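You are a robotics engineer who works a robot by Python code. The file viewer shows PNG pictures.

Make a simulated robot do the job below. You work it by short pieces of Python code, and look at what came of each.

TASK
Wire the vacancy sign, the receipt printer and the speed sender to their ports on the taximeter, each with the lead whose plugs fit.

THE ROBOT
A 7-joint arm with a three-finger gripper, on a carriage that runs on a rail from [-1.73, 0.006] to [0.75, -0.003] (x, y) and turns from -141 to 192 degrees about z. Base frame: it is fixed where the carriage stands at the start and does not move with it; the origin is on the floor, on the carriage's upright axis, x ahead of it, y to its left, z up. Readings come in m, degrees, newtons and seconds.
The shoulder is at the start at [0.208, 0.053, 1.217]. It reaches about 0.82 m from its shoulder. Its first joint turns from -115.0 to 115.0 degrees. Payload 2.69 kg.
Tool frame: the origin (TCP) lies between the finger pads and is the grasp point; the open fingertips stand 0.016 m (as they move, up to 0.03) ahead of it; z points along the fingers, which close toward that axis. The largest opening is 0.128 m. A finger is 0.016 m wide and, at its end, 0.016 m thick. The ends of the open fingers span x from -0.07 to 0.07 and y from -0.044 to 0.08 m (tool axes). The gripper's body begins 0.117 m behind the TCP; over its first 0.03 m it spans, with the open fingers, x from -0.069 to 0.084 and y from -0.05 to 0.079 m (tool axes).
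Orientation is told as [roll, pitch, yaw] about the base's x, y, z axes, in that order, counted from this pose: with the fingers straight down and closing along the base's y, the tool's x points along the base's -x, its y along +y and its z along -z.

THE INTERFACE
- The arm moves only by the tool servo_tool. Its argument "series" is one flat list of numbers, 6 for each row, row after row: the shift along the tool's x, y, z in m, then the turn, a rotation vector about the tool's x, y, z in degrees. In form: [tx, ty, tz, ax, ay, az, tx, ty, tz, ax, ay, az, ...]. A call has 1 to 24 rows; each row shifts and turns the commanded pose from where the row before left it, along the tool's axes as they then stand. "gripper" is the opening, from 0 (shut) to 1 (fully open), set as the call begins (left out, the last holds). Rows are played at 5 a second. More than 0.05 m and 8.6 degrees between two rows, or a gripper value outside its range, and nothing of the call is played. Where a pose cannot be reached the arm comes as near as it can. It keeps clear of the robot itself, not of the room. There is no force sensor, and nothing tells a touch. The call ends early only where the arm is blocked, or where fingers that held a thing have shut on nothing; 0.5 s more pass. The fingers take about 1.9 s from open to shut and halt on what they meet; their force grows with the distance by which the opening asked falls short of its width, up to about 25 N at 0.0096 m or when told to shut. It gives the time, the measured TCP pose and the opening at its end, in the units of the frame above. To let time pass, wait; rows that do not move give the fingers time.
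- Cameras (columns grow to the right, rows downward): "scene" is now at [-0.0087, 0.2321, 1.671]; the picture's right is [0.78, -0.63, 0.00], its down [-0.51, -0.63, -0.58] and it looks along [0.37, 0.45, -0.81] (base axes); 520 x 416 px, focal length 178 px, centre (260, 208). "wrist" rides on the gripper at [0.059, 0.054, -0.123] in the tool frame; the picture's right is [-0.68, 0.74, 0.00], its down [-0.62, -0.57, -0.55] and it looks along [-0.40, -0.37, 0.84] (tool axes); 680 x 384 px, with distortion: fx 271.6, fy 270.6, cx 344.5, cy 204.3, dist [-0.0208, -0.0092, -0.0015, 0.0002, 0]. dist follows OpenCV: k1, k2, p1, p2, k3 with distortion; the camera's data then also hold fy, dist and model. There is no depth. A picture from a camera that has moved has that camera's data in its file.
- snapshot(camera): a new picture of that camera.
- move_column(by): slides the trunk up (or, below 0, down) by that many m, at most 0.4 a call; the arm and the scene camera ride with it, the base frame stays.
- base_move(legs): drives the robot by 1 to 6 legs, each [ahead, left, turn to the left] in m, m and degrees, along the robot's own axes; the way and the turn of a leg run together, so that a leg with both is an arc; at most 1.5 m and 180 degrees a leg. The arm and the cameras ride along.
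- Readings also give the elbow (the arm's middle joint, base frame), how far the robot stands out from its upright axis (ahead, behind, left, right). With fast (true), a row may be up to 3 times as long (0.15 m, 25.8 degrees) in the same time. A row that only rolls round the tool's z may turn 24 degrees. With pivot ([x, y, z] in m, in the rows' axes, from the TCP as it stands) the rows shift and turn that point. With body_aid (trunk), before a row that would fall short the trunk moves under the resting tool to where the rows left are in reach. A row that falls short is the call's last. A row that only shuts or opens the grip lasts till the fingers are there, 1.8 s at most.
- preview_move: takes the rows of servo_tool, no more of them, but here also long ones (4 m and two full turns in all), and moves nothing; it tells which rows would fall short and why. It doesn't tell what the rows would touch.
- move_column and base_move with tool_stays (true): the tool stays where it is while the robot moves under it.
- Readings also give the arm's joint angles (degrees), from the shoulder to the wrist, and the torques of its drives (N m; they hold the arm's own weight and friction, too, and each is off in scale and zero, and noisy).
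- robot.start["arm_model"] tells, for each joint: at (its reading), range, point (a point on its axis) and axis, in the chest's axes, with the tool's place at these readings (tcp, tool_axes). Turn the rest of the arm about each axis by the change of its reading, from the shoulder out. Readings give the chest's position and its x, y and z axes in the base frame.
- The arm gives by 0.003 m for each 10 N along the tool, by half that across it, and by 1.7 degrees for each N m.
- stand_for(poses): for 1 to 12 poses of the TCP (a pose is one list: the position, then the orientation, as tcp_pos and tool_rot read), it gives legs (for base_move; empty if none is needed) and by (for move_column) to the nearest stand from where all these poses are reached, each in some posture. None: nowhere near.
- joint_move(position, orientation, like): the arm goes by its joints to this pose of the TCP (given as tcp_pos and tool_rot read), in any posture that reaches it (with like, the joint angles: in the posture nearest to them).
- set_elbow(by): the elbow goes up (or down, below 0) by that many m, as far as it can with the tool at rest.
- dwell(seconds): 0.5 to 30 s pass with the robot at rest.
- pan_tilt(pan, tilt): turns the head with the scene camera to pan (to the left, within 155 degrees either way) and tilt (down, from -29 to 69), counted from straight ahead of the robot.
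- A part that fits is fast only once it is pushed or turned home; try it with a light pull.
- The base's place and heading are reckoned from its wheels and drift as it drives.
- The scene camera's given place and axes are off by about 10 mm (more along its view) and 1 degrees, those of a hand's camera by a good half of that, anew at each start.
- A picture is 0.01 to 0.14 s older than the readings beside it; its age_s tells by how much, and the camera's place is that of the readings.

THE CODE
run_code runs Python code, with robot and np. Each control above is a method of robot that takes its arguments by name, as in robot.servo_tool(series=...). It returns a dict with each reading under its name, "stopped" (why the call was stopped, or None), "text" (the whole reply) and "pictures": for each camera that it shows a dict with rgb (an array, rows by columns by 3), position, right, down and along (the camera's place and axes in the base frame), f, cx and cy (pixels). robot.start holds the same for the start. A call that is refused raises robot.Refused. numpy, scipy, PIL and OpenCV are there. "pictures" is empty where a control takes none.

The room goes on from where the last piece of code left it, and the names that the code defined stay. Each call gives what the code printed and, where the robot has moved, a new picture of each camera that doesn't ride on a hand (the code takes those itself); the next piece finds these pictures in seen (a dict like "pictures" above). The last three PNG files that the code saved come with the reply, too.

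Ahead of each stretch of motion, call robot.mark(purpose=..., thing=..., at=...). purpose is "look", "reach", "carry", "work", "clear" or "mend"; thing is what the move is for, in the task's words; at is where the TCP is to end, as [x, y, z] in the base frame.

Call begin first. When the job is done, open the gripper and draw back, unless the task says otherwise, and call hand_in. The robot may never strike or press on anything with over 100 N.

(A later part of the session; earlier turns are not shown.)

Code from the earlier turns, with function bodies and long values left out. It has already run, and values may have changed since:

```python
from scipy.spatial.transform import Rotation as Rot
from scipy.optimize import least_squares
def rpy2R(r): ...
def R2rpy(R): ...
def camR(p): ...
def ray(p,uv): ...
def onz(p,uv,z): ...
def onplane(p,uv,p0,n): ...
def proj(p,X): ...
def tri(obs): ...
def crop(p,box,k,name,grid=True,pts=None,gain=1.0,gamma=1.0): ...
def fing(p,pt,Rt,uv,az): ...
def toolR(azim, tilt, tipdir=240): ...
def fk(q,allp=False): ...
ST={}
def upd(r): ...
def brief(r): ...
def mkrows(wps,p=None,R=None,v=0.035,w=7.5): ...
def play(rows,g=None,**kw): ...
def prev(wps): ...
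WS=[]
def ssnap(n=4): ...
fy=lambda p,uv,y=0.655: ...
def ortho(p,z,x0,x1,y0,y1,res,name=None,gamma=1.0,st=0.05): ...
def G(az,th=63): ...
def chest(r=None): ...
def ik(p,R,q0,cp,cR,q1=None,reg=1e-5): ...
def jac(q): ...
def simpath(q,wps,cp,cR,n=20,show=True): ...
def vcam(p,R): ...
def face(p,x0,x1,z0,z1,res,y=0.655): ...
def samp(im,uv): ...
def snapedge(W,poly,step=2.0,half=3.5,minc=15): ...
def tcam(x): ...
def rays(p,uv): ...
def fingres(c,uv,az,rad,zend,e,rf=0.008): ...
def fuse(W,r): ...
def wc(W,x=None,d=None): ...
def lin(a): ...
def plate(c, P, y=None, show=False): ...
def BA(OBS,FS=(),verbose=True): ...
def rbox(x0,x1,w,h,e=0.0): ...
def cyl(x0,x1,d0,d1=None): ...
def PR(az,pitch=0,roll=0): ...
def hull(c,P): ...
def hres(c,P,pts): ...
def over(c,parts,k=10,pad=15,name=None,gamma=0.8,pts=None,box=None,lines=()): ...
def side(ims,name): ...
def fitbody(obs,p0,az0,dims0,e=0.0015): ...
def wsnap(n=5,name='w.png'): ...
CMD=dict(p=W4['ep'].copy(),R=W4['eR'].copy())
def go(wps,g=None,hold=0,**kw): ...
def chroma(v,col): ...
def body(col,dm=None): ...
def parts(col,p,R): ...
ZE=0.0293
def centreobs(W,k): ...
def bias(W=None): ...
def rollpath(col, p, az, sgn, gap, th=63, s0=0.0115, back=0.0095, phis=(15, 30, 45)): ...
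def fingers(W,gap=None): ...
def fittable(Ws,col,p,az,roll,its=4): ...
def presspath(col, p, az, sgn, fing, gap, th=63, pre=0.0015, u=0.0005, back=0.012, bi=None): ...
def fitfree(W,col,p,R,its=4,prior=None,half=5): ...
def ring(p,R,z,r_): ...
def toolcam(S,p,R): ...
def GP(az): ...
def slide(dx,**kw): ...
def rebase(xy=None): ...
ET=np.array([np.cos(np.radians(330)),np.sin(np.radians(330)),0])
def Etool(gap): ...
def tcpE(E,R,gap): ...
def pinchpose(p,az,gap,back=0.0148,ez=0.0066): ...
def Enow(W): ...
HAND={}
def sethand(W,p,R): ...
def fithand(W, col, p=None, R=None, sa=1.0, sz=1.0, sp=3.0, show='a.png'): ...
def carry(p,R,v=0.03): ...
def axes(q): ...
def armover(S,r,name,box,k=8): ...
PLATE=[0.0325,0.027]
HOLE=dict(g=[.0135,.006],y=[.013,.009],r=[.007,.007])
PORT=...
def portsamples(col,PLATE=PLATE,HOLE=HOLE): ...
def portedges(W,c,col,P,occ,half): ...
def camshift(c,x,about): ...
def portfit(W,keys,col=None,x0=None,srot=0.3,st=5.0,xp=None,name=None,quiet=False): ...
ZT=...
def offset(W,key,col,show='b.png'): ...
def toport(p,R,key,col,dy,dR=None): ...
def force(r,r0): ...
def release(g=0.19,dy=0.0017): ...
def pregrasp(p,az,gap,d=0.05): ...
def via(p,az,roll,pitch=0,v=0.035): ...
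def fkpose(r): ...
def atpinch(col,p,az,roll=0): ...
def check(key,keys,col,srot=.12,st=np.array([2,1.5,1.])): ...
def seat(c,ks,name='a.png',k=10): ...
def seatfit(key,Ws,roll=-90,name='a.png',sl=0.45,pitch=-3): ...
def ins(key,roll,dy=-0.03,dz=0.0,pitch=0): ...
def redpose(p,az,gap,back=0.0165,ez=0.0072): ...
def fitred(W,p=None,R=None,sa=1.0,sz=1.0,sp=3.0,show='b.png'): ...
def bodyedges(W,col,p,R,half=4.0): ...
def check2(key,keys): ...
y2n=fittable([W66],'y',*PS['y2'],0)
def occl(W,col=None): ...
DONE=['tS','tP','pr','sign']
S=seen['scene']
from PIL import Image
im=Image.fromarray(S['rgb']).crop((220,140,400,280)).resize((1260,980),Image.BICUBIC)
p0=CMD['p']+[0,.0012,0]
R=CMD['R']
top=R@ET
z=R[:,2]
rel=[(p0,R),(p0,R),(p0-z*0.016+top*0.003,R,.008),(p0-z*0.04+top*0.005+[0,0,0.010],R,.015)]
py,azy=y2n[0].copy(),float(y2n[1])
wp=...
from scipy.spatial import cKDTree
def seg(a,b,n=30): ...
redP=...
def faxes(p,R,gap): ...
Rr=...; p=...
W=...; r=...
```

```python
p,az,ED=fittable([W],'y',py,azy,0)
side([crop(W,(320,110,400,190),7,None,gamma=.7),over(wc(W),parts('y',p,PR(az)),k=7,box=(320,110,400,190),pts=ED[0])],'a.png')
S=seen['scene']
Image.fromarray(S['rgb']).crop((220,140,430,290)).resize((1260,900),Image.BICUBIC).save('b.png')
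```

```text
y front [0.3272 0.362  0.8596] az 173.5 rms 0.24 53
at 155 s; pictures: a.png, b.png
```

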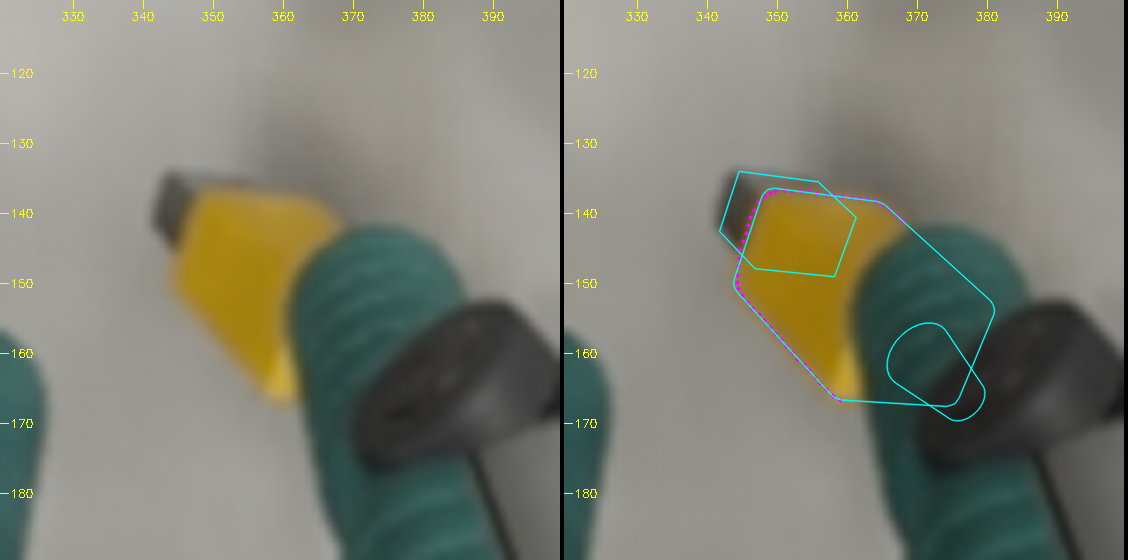

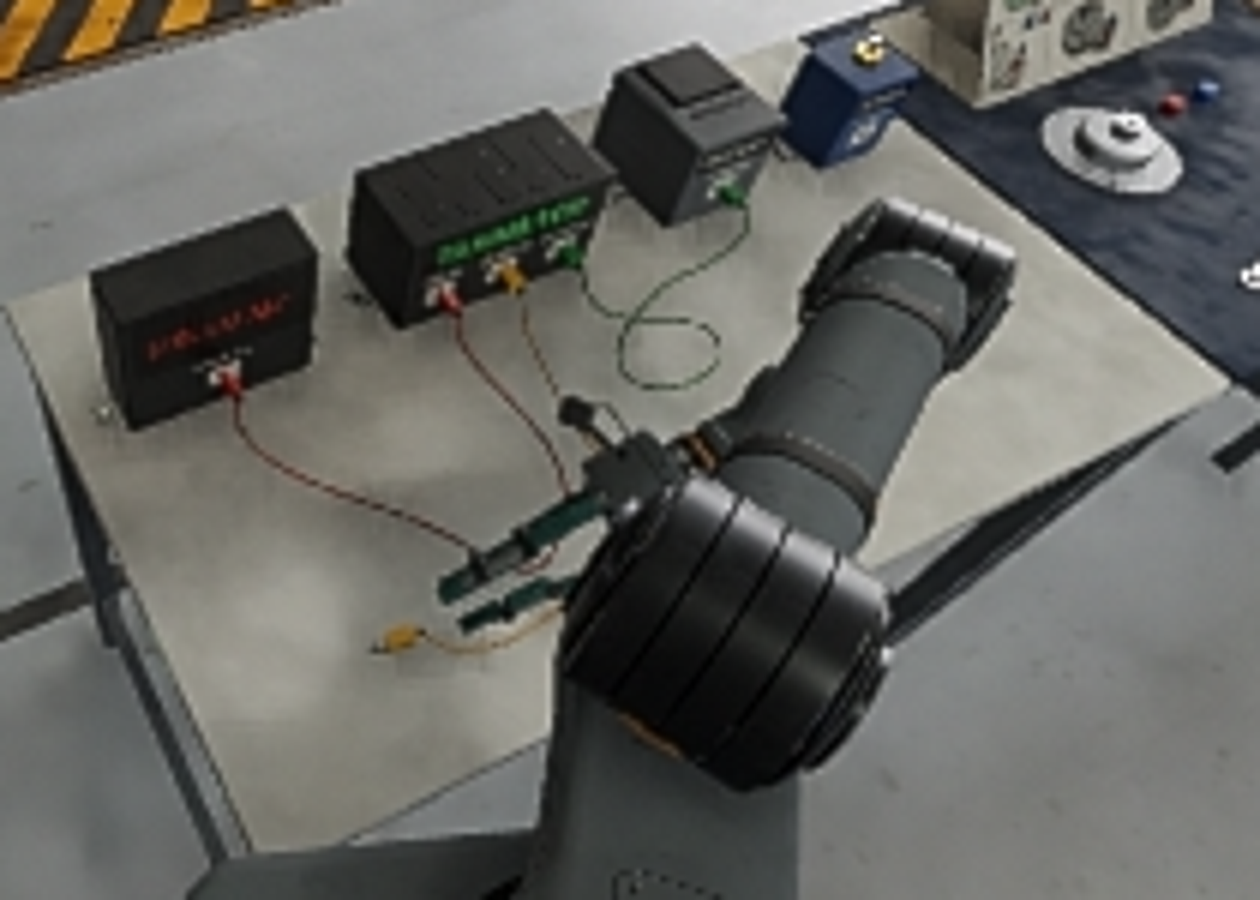

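```python
tp=pinchpose(p,az,0.0271,back=0.018,ez=0.0070)+bias()*[.6,.5,.7]
r=go([(tp-GP(az)[:,2]*0.012+[0,0,.003],GP(az),0.014),(tp,GP(az),0.007)])
p2,az2=atpinch('y',p,az)
print('E z over table',(Enow(WS[-1])[2]-ZT)*1e3)
```

```text
t 156.3 p [0.3658, 0.3587, 0.8792] rot [-44.8, 50.9, -58.7] gap 0.0271 q [19.1, 23.2, 94.3, 80.5, 9.5, 80.2, 10.3] tq [-1.17, 0.13, -13.92, 1.23, 0.17, 1.33, 0.04] chest [0.191, 0.0005, 1.2913] STOP None
WS 79 est-cmd mm [ 0.5  2.4 -1.1] fk-cmd [ 0.3  2.1 -0.5] deg [ 0.08  0.41 -0.06]
y front [0.3276 0.3624 0.8596] az 172.0 rms 0.29 65
front from E [17.8  0.8  2.1]
E z over table 6.729654024135945
at 156 s; pictures: scene, a.png
```

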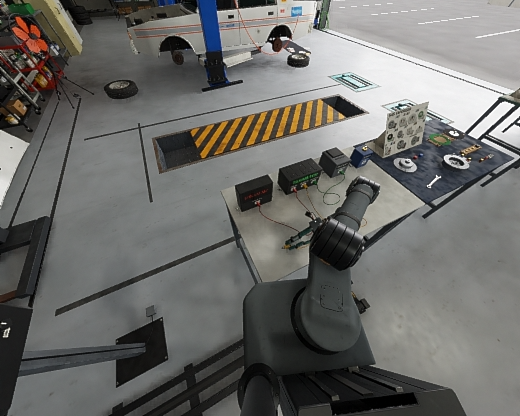

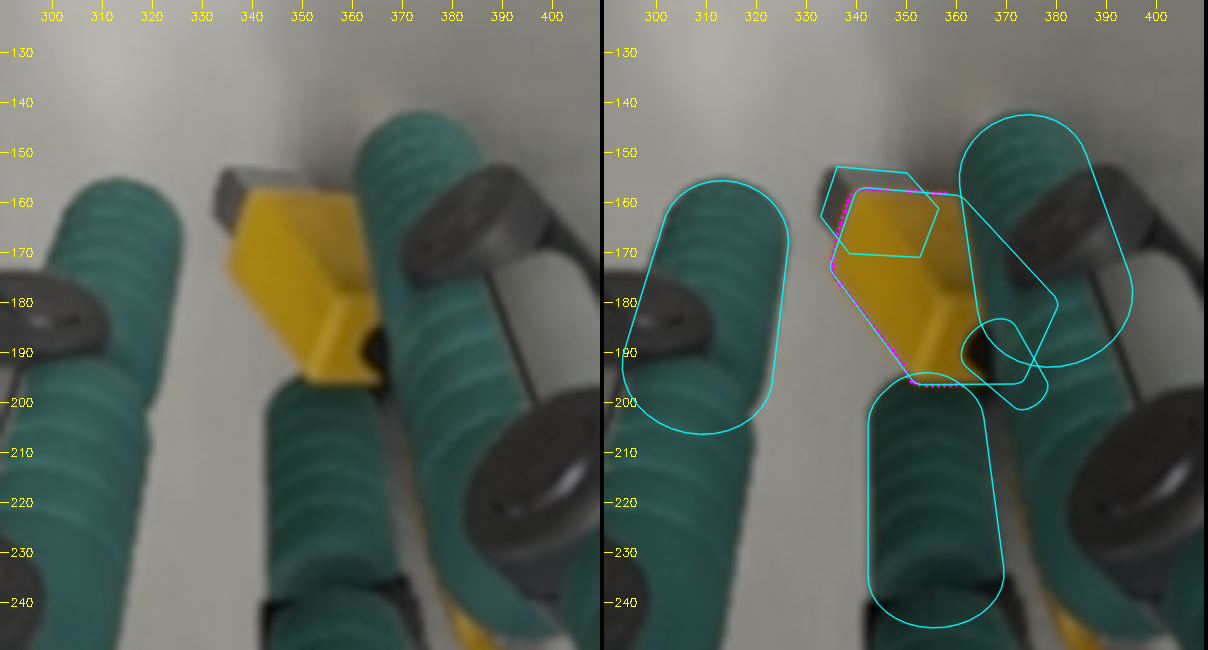

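```python
HAND_y1=dict(HAND)
r=go([(CMD['p']+PR(az)@[0,0.0007,0],None)],g=0.18)
r=go([(CMD['p'],None)],g=0.065,hold=1)
ph,Rh=fithand(wsnap(name=None),'y',p2,PR(az))
print(HAND,HAND_y1)
```

```text
t 156.8 p [0.3656, 0.3591, 0.88] rot [-44.9, 50.7, -58.6] gap 0.0228 q [19.0, 23.3, 94.2, 80.8, 9.5, 79.9, 10.2] tq [-0.78, 0.36, -14.34, 0.93, 0.16, 1.38, -0.07] chest [0.1911, 0.0004, 1.2913] STOP None
t 157.8 p [0.3656, 0.3592, 0.88] rot [-44.9, 50.8, -58.6] gap 0.0185 q [19.0, 23.3, 94.2, 80.8, 9.5, 79.9, 10.2] tq [-0.97, -0.11, -13.98, 1.16, 0.1, 1.49, 0.01] chest [0.191, 0.0005, 1.2913] STOP None
WS 80 est-cmd mm [-0.1  2.4 -0.8] fk-cmd [-0.4  2.  -0.5] deg [0.07 0.37 0.05]
y front [0.3264 0.3628 0.8601] az,pitch,roll [172.9   0.2  -0.7] rms 0.35 51
in hand: front from E mm [17.4 -0.3  0.2] rot [-0.7  0.1 -0.7]
{'p': array([-0.0003,  0.0005,  0.0448]), 'R': array([[ 0.3973, -0.5048,  0.7664],
       [-0.2155, -0.8631, -0.4567],
       [ 0.892 ,  0.0163, -0.4517]])} {'p': array([-0.    ,  0.0001,  0.0457]), 'R': array([[ 0.392 , -0.4933,  0.7765],
       [-0.2241, -0.8698, -0.4395],
       [ 0.8923, -0.0017, -0.4515]])}
at 158 s; pictures: scene, a.png
```

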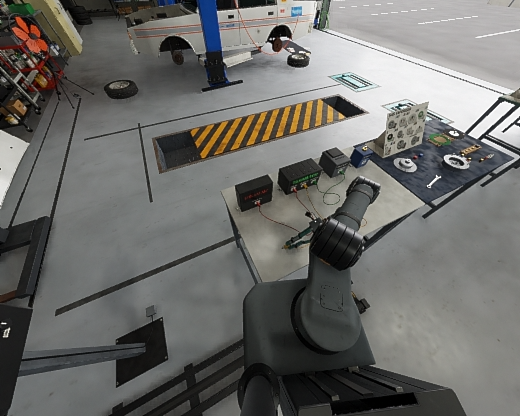

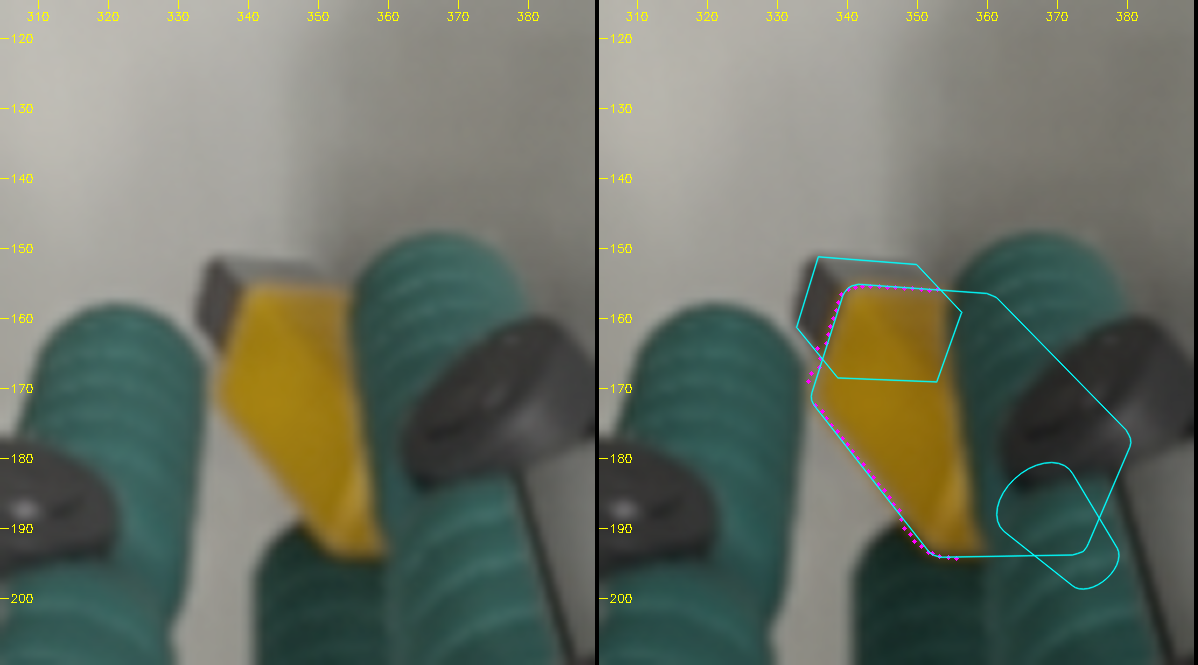

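```python
pc=CMD['p']+CMD['R']@HAND['p']
wp=[(CMD['p']+[0.004,0,0.027],CMD['R'],.014),carry([0.375,0.385,0.925],PR(160,0,-8)),carry([0.45,0.425,0.955],PR(138,0,-28)),carry([0.54,0.475,0.96],PR(115,-2,-54))]
cp,cR=chest()
q=simpath(ST['r']['joint angles'],wp,cp,cR);prev(wp)
P=PORT['snd'][1]
wp2=[carry(P+[-0.025,-0.09,0.035],PR(98,-3,-78),.025),carry(P+[0,-0.035,0.008],PR(90,-3,-90),.015)]
simpath(q,wp2+[carry(P+[0,.012,0],PR(90,-3,-90))],cp+[.509,0,0],cR)
print(ST['r']['text'])
```

```text
[0.37  0.356 0.908] [19. 25. 88. 87.  9. 79. 10.] margin 60
[0.411 0.369 0.946] [21. 32. 81. 95. 16. 78.  2.] margin 52
[0.473 0.392 0.974] [ 19.  49.  77. 106.  36.  76. -24.] margin 41
[0.542 0.432 0.974] [  7.  69.  82. 110.  61.  83. -65.] margin 36
14 every row is in reach
[1.098 0.525 0.937] [-12.  71.  98.  93.  87. 104. -92.] margin 37
[1.116 0.582 0.906] [-16.  61. 111.  72. 108. 107. -96.] margin 44
[1.116 0.629 0.898] [-14.  50. 113.  63. 120. 100. -90.] margin 42
time_s: 157.8
tcp_pos: [0.3656, 0.3592, 0.88]
tool_rot: [-44.9, 50.8, -58.6]
finger_gap: 0.0185
joint angles: [19.0, 23.3, 94.2, 80.8, 9.5, 79.9, 10.2]
joint torques: [-0.97, -0.11, -13.98, 1.16, 0.1, 1.49, 0.01]
elbow: [0.565, 0.3068, 1.2356]
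joints allow a turn about the tool's z of: [160.0, -180.0]
trunk travel left (down, up): [-0.908, 0.082]
robot x, y, heading: [0.1908, -0.0022, 69.5]
stands out: [0.525, 0.857, 2.04, 0.763]
chest position: [0.191, 0.0005, 1.2913]
chest axes: [[0.3522, 0.9359, 0.0], [-0.9359, 0.3522, 0.0], [0.0, 0.0, 1.0]]
head pan, tilt: [-4.9, 54.1]
at 158 s; pictures: scene
```

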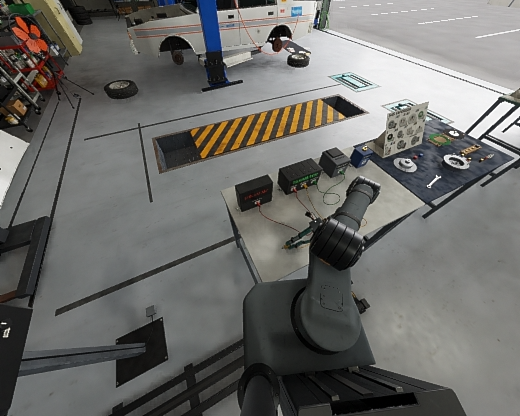

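```python
robot.mark(purpose='carry',thing='speed sender lead plug to the speed sender port',at=list(carry(P+[0,-0.013,0],PR(90,-3,-90))[0]))
r=go(wp)
H0=dict(HAND)
W=wsnap();ph,Rh=fithand(W,'y')
```

```text
t 161.0 p [0.543, 0.4354, 0.9744] rot [54.0, 57.9, -28.4] gap 0.0185 q [6.3, 68.4, 81.9, 110.4, 61.8, 83.5, -64.0] tq [-1.23, 0.46, -13.66, 1.48, -0.29, 1.45, -0.03] chest [0.1911, 0.0003, 1.2913] STOP None
WS 81 est-cmd mm [0.7 2.2 0.4] fk-cmd [0.5 2.2 0.7] deg [-0.23  0.32  0.02]
y front [0.5406 0.4777 0.9599] az,pitch,roll [114.7  -3.  -53.9] rms 0.35 52
in hand: front from E mm [18.  -0.1 -0.2] rot [-1.   1.  -0.1]
at 161 s; pictures: scene, w.png, a.png
```

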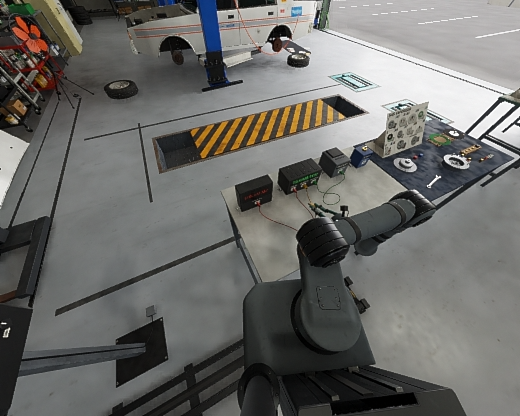

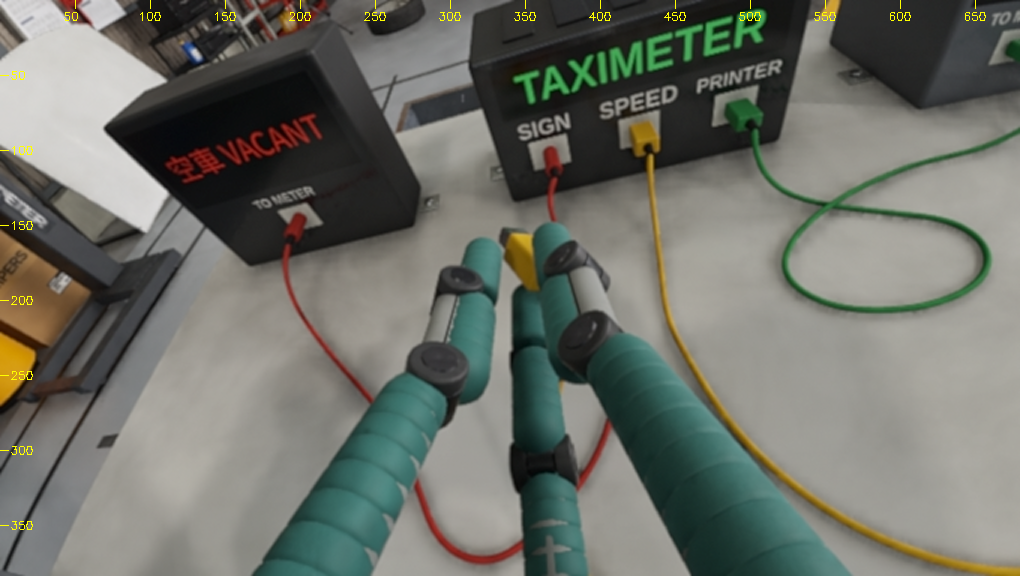

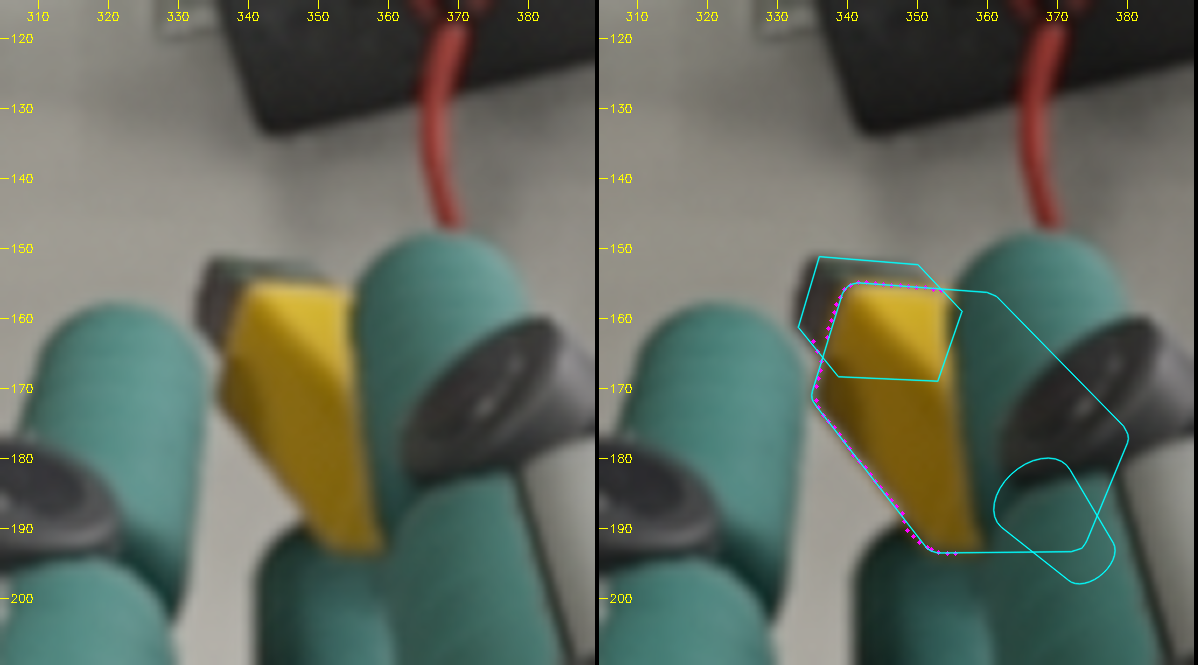

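```python
H1=dict(HAND);W81=W
r=slide(0.509);rebase()
W=wsnap();ph,Rh=fithand(W,'y')
```

```text
t 164.4 p [1.0557, 0.4343, 0.9739] rot [54.1, 57.8, -28.3] gap 0.0185 q [6.4, 68.3, 81.9, 110.3, 61.7, 83.5, -63.8] tq [0.01, -0.48, -13.66, 1.18, -0.52, 1.4, 0.08] chest [0.7054, -0.0033, 1.2919] STOP None
[0.703, -0.0044, 69.7]
WS 82 est-cmd mm [-0.1 -0.2 -0.3] fk-cmd [0. 0. 0.] deg [-0.01 -0.07  0.1 ]
y front [1.0542 0.4778 0.9595] az,pitch,roll [114.6  -3.2 -54. ] rms 0.31 52
in hand: front from E mm [18.  -0.  -0.4] rot [-1.1  1.2 -0.1]
at 164 s; pictures: scene, w.png, a.png
```

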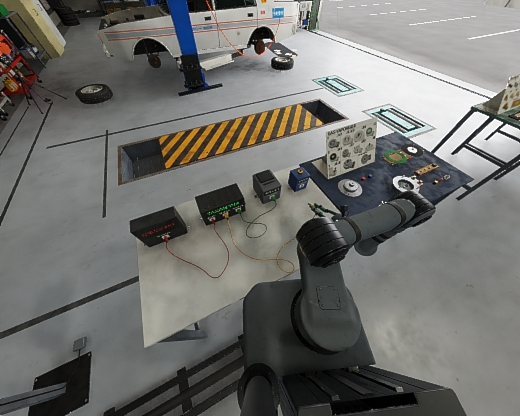

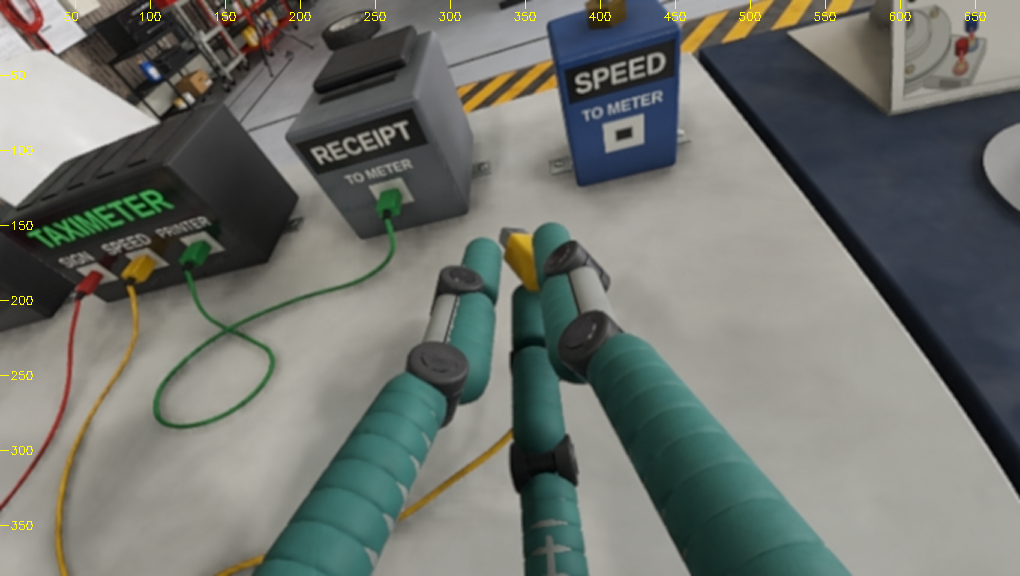

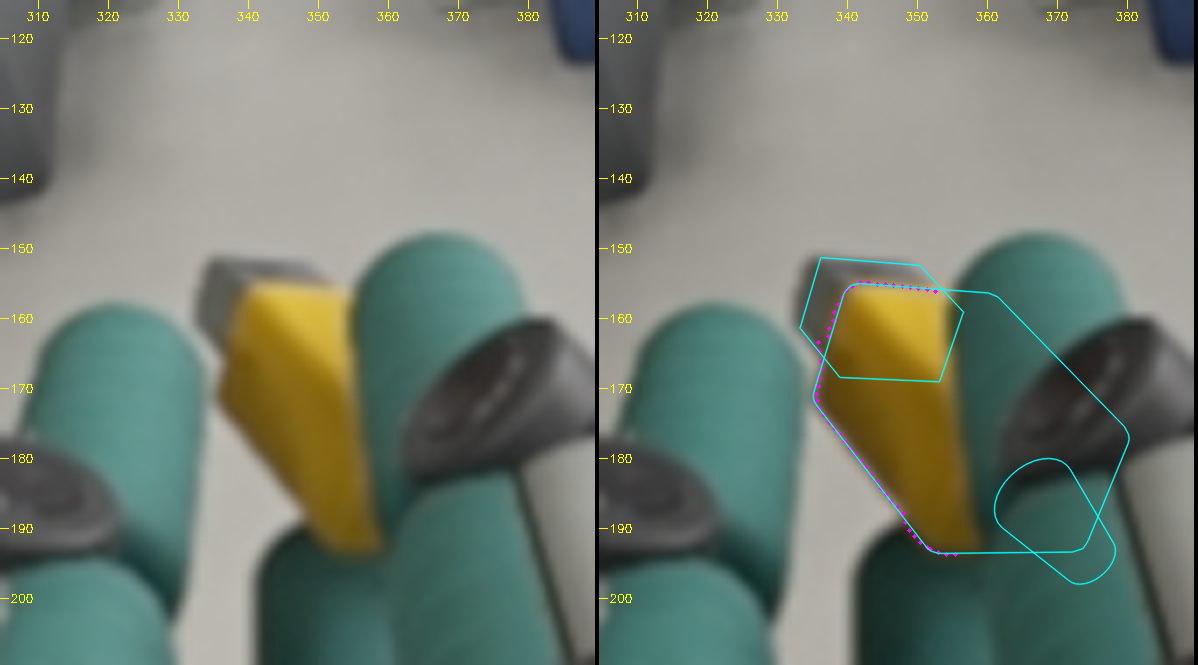

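```python
HAND.update(H0);W82=W
x=portfit(W,['snd','pr'],'y',srot=.3)
x=portfit(W,['snd','pr','tP','tV','tS'],'y',srot=.3,x0=x)
def rect(a,b,P): return np.array([[-a,0,-b],[a,0,-b],[a,0,b],[-a,0,b],[-a,0,-b]])/2+P
def showports(W,keys,name='a.png',h=22,k=9):
    c=camshift(wc(W),W['x'],W['ab']);ims=[]
    for key in keys:
        col,P=PORT[key];u,v=proj(c,P).round().astype(int)
        ims.append(over(c,[],k=k,box=(u-h,v-h,u+h,v+h),lines=[rect(*PLATE,P),rect(*HOLE[col],P)]))
    side(ims,name)
showports(W,['snd','pr','tV'])
print([len(e[0]) for e in W['ED']])
```

```text
shift [ 5.1  -3.08  1.94  0.08  0.09  0.34] sd [1.38 0.78 0.98 0.3  0.19 0.32] rms 0.14 97
shift [ 2.64 -3.53  2.06  0.14 -0.17 -0.26] sd [0.56 0.76 1.02 0.31 0.07 0.11] rms 0.18 152
[76, 21, 21, 19, 15]
at 164 s; pictures: a.png
```

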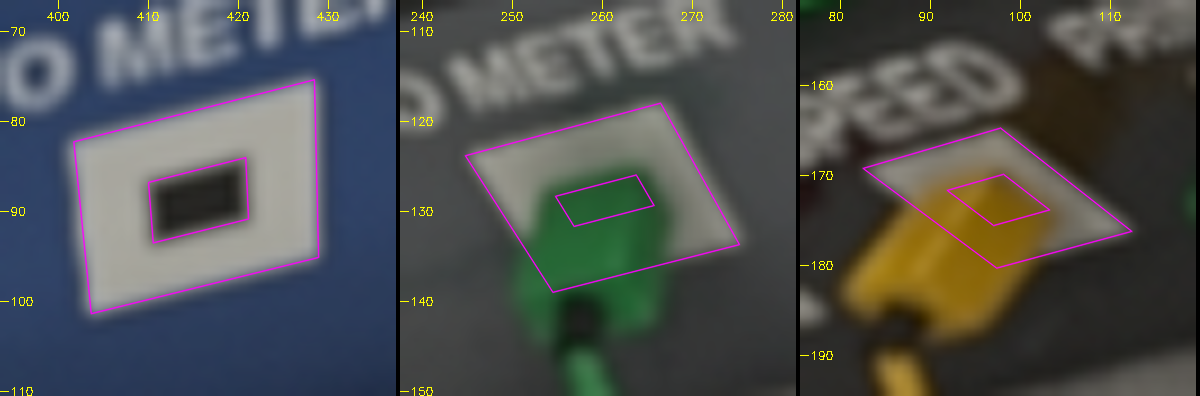

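```python
P=PORT['snd'][1];d0=np.array([-.003,.002,-.001])
wp2=[carry(P+d0+[-0.025,-0.09,0.035],PR(98,-3,-78),.025),carry(P+d0+[0,-0.035,0.008],PR(90,-3,-90),.015)]
r=go(wp2)
W=wsnap();x=portfit(W,['snd','pr','tP'],'y',srot=.15,xp=[3,-3,1.5,0,0,0]);p,R=offset(W,'snd','y');print([len(e[0]) for e in W['ED']])
```

```text
t 167.5 p [1.113, 0.5832, 0.903] rot [85.9, 28.8, -28.7] gap 0.0185 q [-16.6, 59.7, 111.0, 71.7, 108.6, 107.6, -97.1] tq [-0.37, -0.53, -14.99, -1.31, -0.1, 1.44, 0.04] chest [0.7053, -0.0034, 1.2919] STOP None
WS 83 est-cmd mm [-0.2  0.4 -1.2] fk-cmd [-0.7  1.2 -0.7] deg [-0.02 -0.07  0.29]
shift [ 5.25  2.16  0.19 -0.   -0.    0.01] sd [0.53 0.98 0.49 0.15 0.14 0.15] rms 0.17 52
front-port mm [  1.8 -30.3   6. ] tip-port [  1.8 -20.3   5.4] az,pitch,roll [ 90.3  -3.  -90.1]
[52, 0, 0]
at 168 s; pictures: scene, w.png, b.png
```

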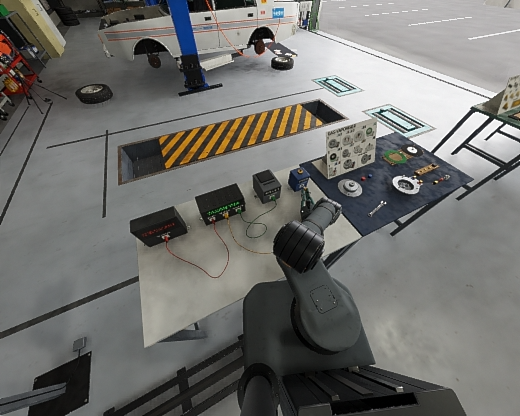

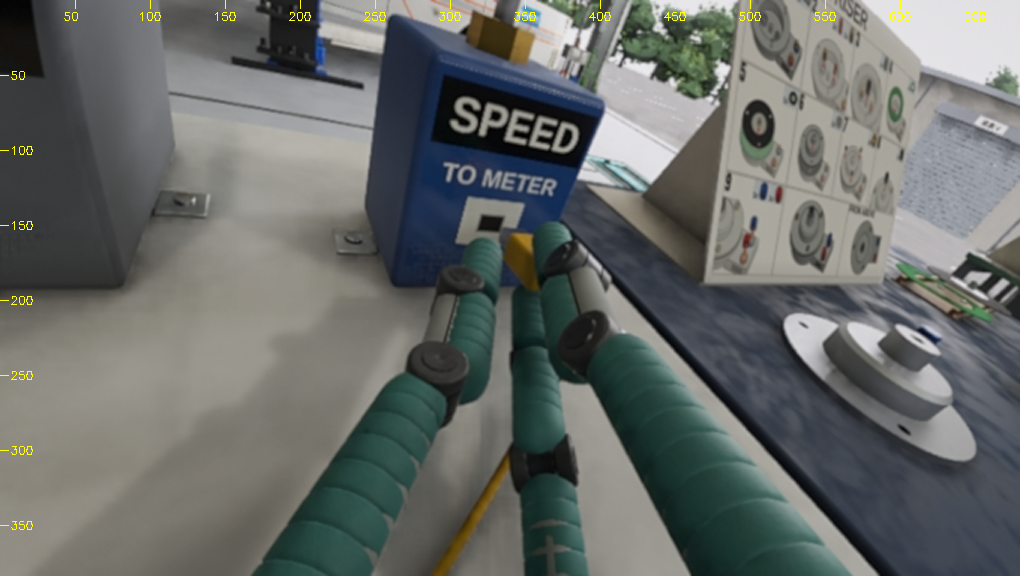

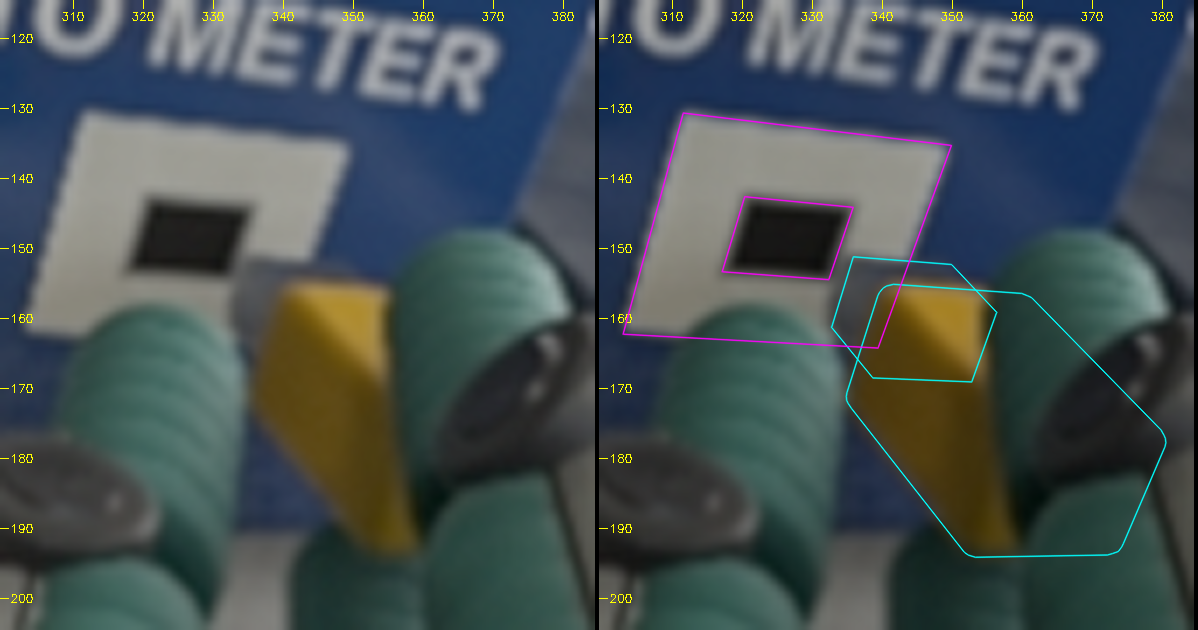

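```python
W83=W
for Wk,keys in ((W81,['sign','tS','tV','tP']),(W82,['tS','tV','tP','pr']),(W82,['snd'])):
    V=dict(Wk);portfit(V,keys,'y',srot=.2,xp=[3,0,.3,0,0,0],st=np.array([5,5,.6]),x0=Wk.get('x'))
uv=[proj(camshift(wc(V),V['x'],V['ab']),P) for V in (W82,W83)]
o=least_squares(lambda d:np.concatenate([proj(wc(V),P-d*1e-3)-u for V,u in zip((W82,W83),uv)]),np.zeros(3));print('tri shift',o.x,o.fun,np.sqrt(np.diag(np.linalg.inv(o.jac.T@o.jac))))
for i in range(69,77):
    if 'x' in WS[i]:
        V=dict(WS[i]);print(i,'all',WS[i]['x'].round(2));
        if i<73:
            D0=list(DONE);DONE.remove('tV');portfit(V,['tV'],'y',srot=.15,x0=WS[i]['x']);DONE[:]=D0
```

```text
shift [ 1.81 -0.16  0.32  0.   -0.03  0.11] sd [0.44 0.38 0.44 0.14 0.07 0.1 ] rms 0.1 130
shift [ 1.42  0.16  0.28 -0.03  0.   -0.02] sd [0.55 1.29 0.53 0.18 0.07 0.12] rms 0.13 72
shift [ 4.54  1.11  0.14 -0.06  0.    0.  ] sd [0.7  1.39 0.56 0.19 0.19 0.2 ] rms 0.1 76
tri shift [4.1287 0.099  1.0427] [ 0.1672  0.4077 -0.0214 -0.2808] [1.6499 3.402  1.9923]
70 all [ 0.62  0.16  0.65  0.    0.03 -0.01]
shift [ 1.04  0.92  0.32  0.   -0.01 -0.  ] sd [0.52 0.94 0.46 0.15 0.14 0.15] rms 0.14 56
71 all [ 0.87 -0.45  0.67 -0.01  0.02 -0.  ]
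shift [ 1.37  0.44  0.29  0.01  0.   -0.  ] sd [0.77 1.28 0.6  0.15 0.15 0.15] rms 0.13 36
72 all [ 0.9  -0.31  0.81 -0.01  0.03 -0.01]
shift [ 1.04 -0.16  0.73 -0.01 -0.   -0.  ] sd [0.95 1.58 0.73 0.15 0.15 0.15] rms 0.14 28
73 all [ 0.43 -0.98  1.21 -0.02  0.06  0.  ]
74 all [ 0.52 -0.86  1.54 -0.01  0.06  0.  ]
75 all [ 0.66 -1.43  2.06 -0.01  0.03  0.01]
76 all [ 1.26  0.5   0.28 -0.01  0.14 -0.01]
at 168 s; pictures: none, as the robot has not moved
```

```python
x=portfit(W,['snd'],'y',srot=.12,xp=[4.8,1.3,.5,0,0,0],st=np.array([3,.2,3]));p,R=offset(W,'snd','y',None)
tp,Rn=toport(p,R,'snd','y',-0.003);tp=tp+[0.0004,0,0]
r=go([(tp+[0,-.006,.0003],Rn,.009),(tp,Rn,.004)],hold=1)
STS=np.array([2,.5,1.5]);p,R=check('snd',['snd'],'y',st=STS);rfree=r
```

```text
shift [ 4.8   1.34  0.58  0.   -0.    0.02] sd [0.16 0.2  0.15 0.12 0.12 0.12] rms 0.17 52
front-port mm [  1.4 -31.1   6.4] tip-port [  1.3 -21.1   5.8] az,pitch,roll [ 90.3  -3.  -90.1]
t 168.7 p [1.111, 0.6016, 0.8978] rot [86.0, 28.7, -28.7] gap 0.0185 q [-15.8, 55.5, 112.5, 68.0, 113.2, 105.1, -94.6] tq [-1.15, 0.51, -15.17, -1.51, 0.05, 1.51, 0.02] chest [0.7052, -0.0034, 1.2919] STOP None
WS 84 est-cmd mm [-0.6 -0.6 -0.9] fk-cmd [-0.6  0.  -0.7] deg [-0.04 -0.16  0.31]
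shift [ 4.83  1.43  0.65 -0.    0.    0.01] sd [0.3  0.48 0.25 0.12 0.12 0.12] rms 0.12 29
front-port mm [  0.1 -13.9   0.9] tip-port [ 0.  -3.9  0.4] az,pitch,roll [ 90.3  -3.  -90.2]
at 169 s; pictures: scene, b.png
```

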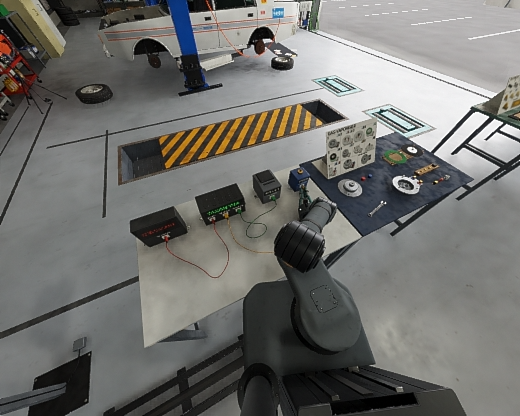

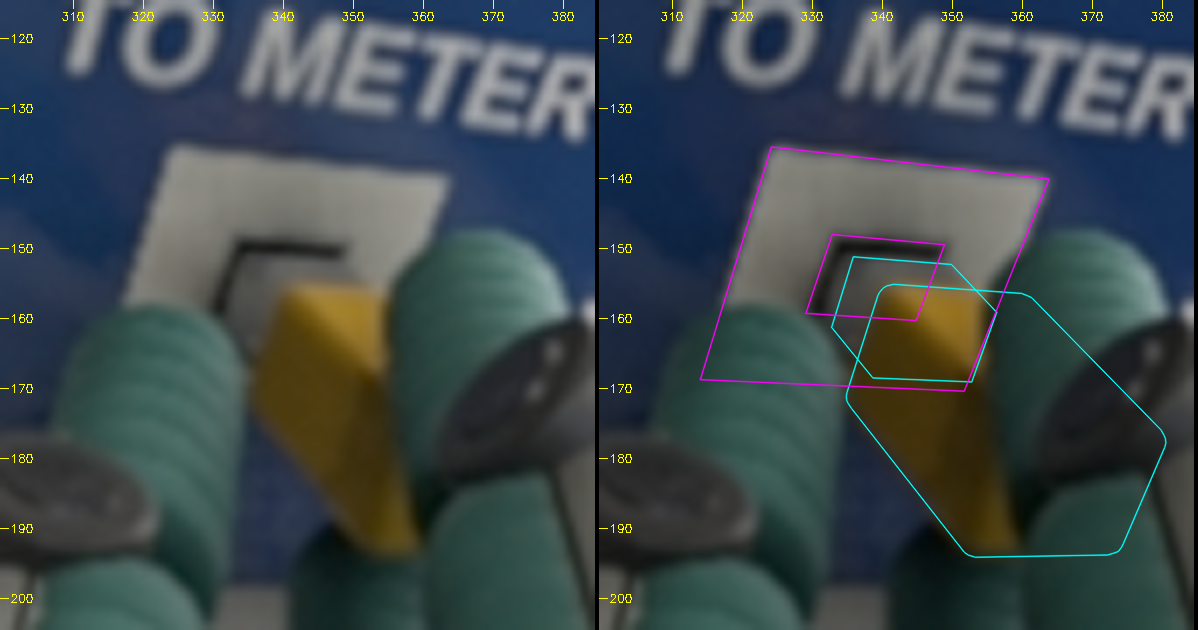

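```python
r=go([(CMD['p']+[0.0005,0.0024,-0.0003],None)],hold=1)
p,R=check('snd',['snd'],'y',st=STS);force(r,rfree);rfree=r
side([crop(WS[72],(315,130,365,180),10,None,gamma=.7),crop(WS[-1],(315,130,365,180),10,None,gamma=.7)],'a.png')
```

```text
t 169.2 p [1.1111, 0.6053, 0.8985] rot [86.0, 28.8, -28.5] gap 0.0185 q [-15.7, 54.9, 112.6, 67.4, 113.9, 104.8, -94.2] tq [-0.81, 0.04, -14.3, -1.95, 0.09, 1.27, 0.04] chest [0.705, -0.0037, 1.2919] STOP None
WS 85 est-cmd mm [-0.5  0.1  0.3] fk-cmd [-0.1  0.5  0.5] deg [ 0.07 -0.17  0.3 ]
shift [ 4.51  1.41 -0.06 -0.   -0.    0.  ] sd [0.31 0.49 0.26 0.12 0.12 0.12] rms 0.1 21
front-port mm [  0.3 -10.8   1.2] tip-port [ 0.3 -0.8  0.7] az,pitch,roll [ 90.3  -2.9 -90.2]
push N [ 1.   1.4 -1.6]
at 169 s; pictures: scene, b.png, a.png
```

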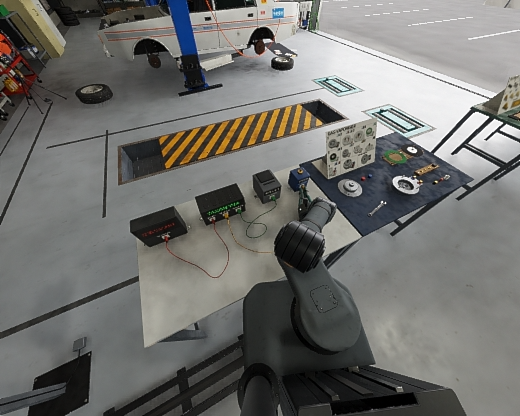

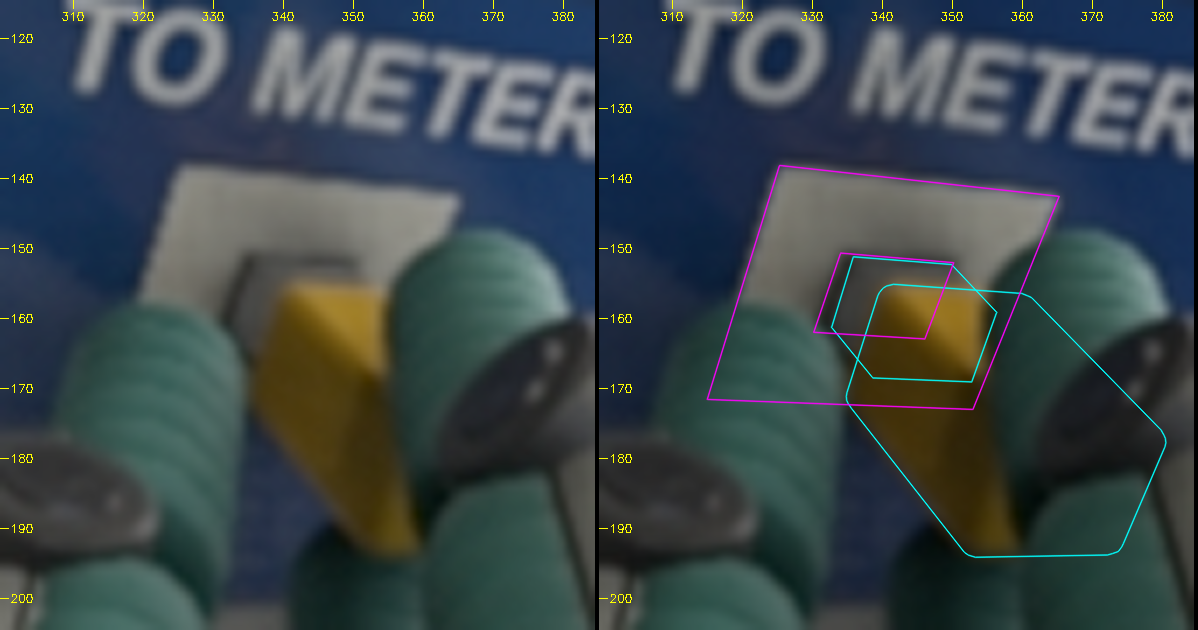

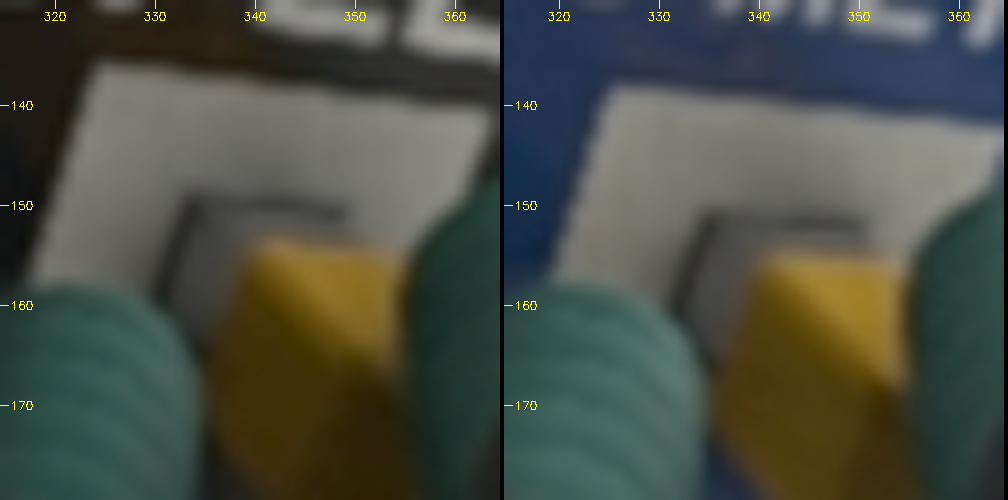

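```python
robot.mark(purpose='work',thing='speed sender lead plug into the speed sender port (press home)',at=list(CMD['p']+[0,0.011,0]))
r=go([(CMD['p']+[0,0.002,-0.0004],None,.002),(CMD['p']+[0,0.010,-0.0004],None,.004)])
p,R=check('snd',['snd'],'y',st=STS);force(r,rfree)
```

```text
t 170.3 p [1.1118, 0.6098, 0.8978] rot [86.3, 29.1, -28.6] gap 0.0185 q [-15.5, 53.4, 113.2, 66.0, 115.7, 103.9, -93.2] tq [-2.68, -2.16, -16.27, -2.49, -0.19, 0.65, 0.03] chest [0.7051, -0.0048, 1.2927] STOP None
WS 86 est-cmd mm [-0.9 -4.2 -0.8] fk-cmd [-1.  -3.2 -0.7] deg [ 0.32 -0.03  0.11]
shift [ 5.48  1.41  0.51 -0.   -0.    0.  ] sd [0.33 0.49 0.26 0.12 0.12 0.12] rms 0.11 18
front-port mm [ 1.1 -5.2  0.4] tip-port [ 1.1  4.8 -0.1] az,pitch,roll [ 90.1  -2.7 -90. ]
push N [ 3.2  9.  -2.8]
at 170 s; pictures: scene, b.png
```

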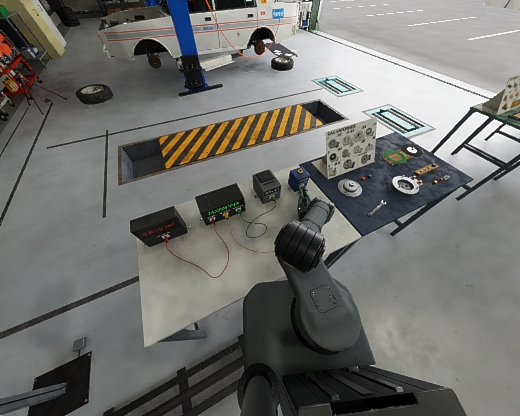

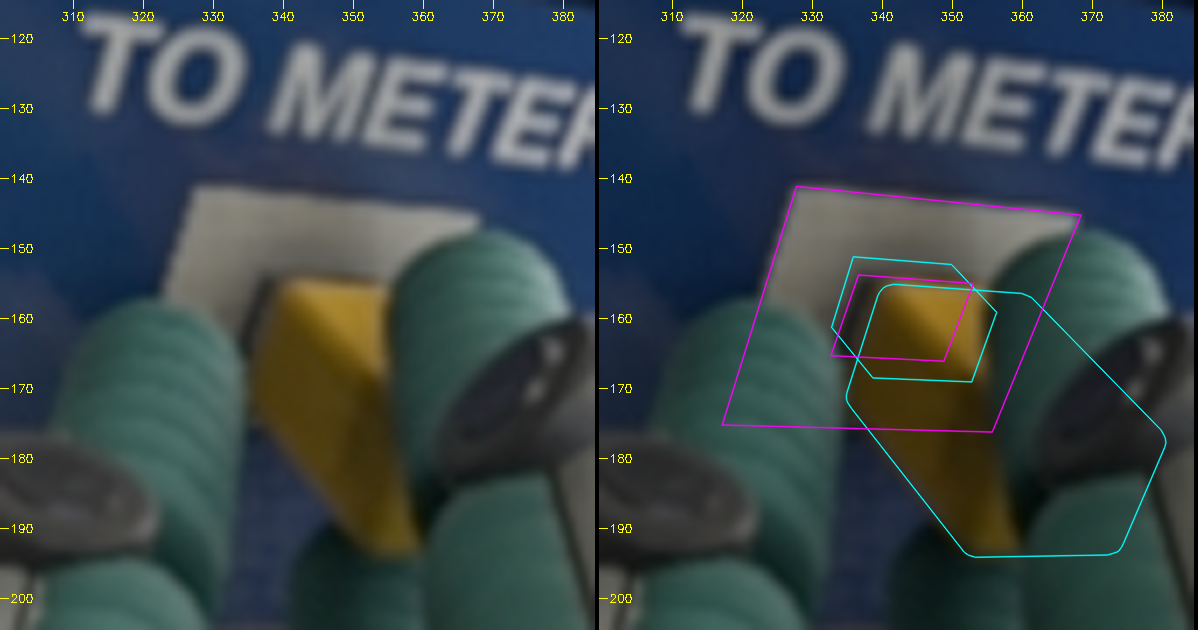

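```python
r=go([(CMD['p']+[0,0.012,0],None,.004)],hold=1)
p,R=check('snd',['snd'],'y',st=np.array([1,1.5,1]));force(r,rfree)
side([crop(WS[75],(315,130,375,200),8,None,gamma=.7),crop(WS[-1],(315,130,375,200),8,None,gamma=.7)],'a.png')
```

```text
t 171.2 p [1.1126, 0.615, 0.8976] rot [86.0, 29.0, -29.6] gap 0.0185 q [-15.7, 51.8, 113.4, 65.1, 118.9, 102.7, -92.2] tq [-6.19, -4.43, -21.08, -4.69, -1.53, 0.79, -0.06] chest [0.7039, -0.0062, 1.2909] STOP None
WS 87 est-cmd mm [-0.8 -9.8 -2.3] fk-cmd [-0.7 -8.3 -3.2] deg [ 0.11  0.09 -0.74]
shift [ 5.7   1.75  1.15 -0.    0.   -0.  ] sd [0.66 1.04 0.55 0.12 0.12 0.12] rms 0.11 13
front-port mm [ 2.   1.2 -0.7] tip-port [ 2.1 11.2 -1.2] az,pitch,roll [ 89.3  -2.9 -89.9]
push N [ 3.7 18.9  0.2]
at 171 s; pictures: scene, b.png, a.png
```

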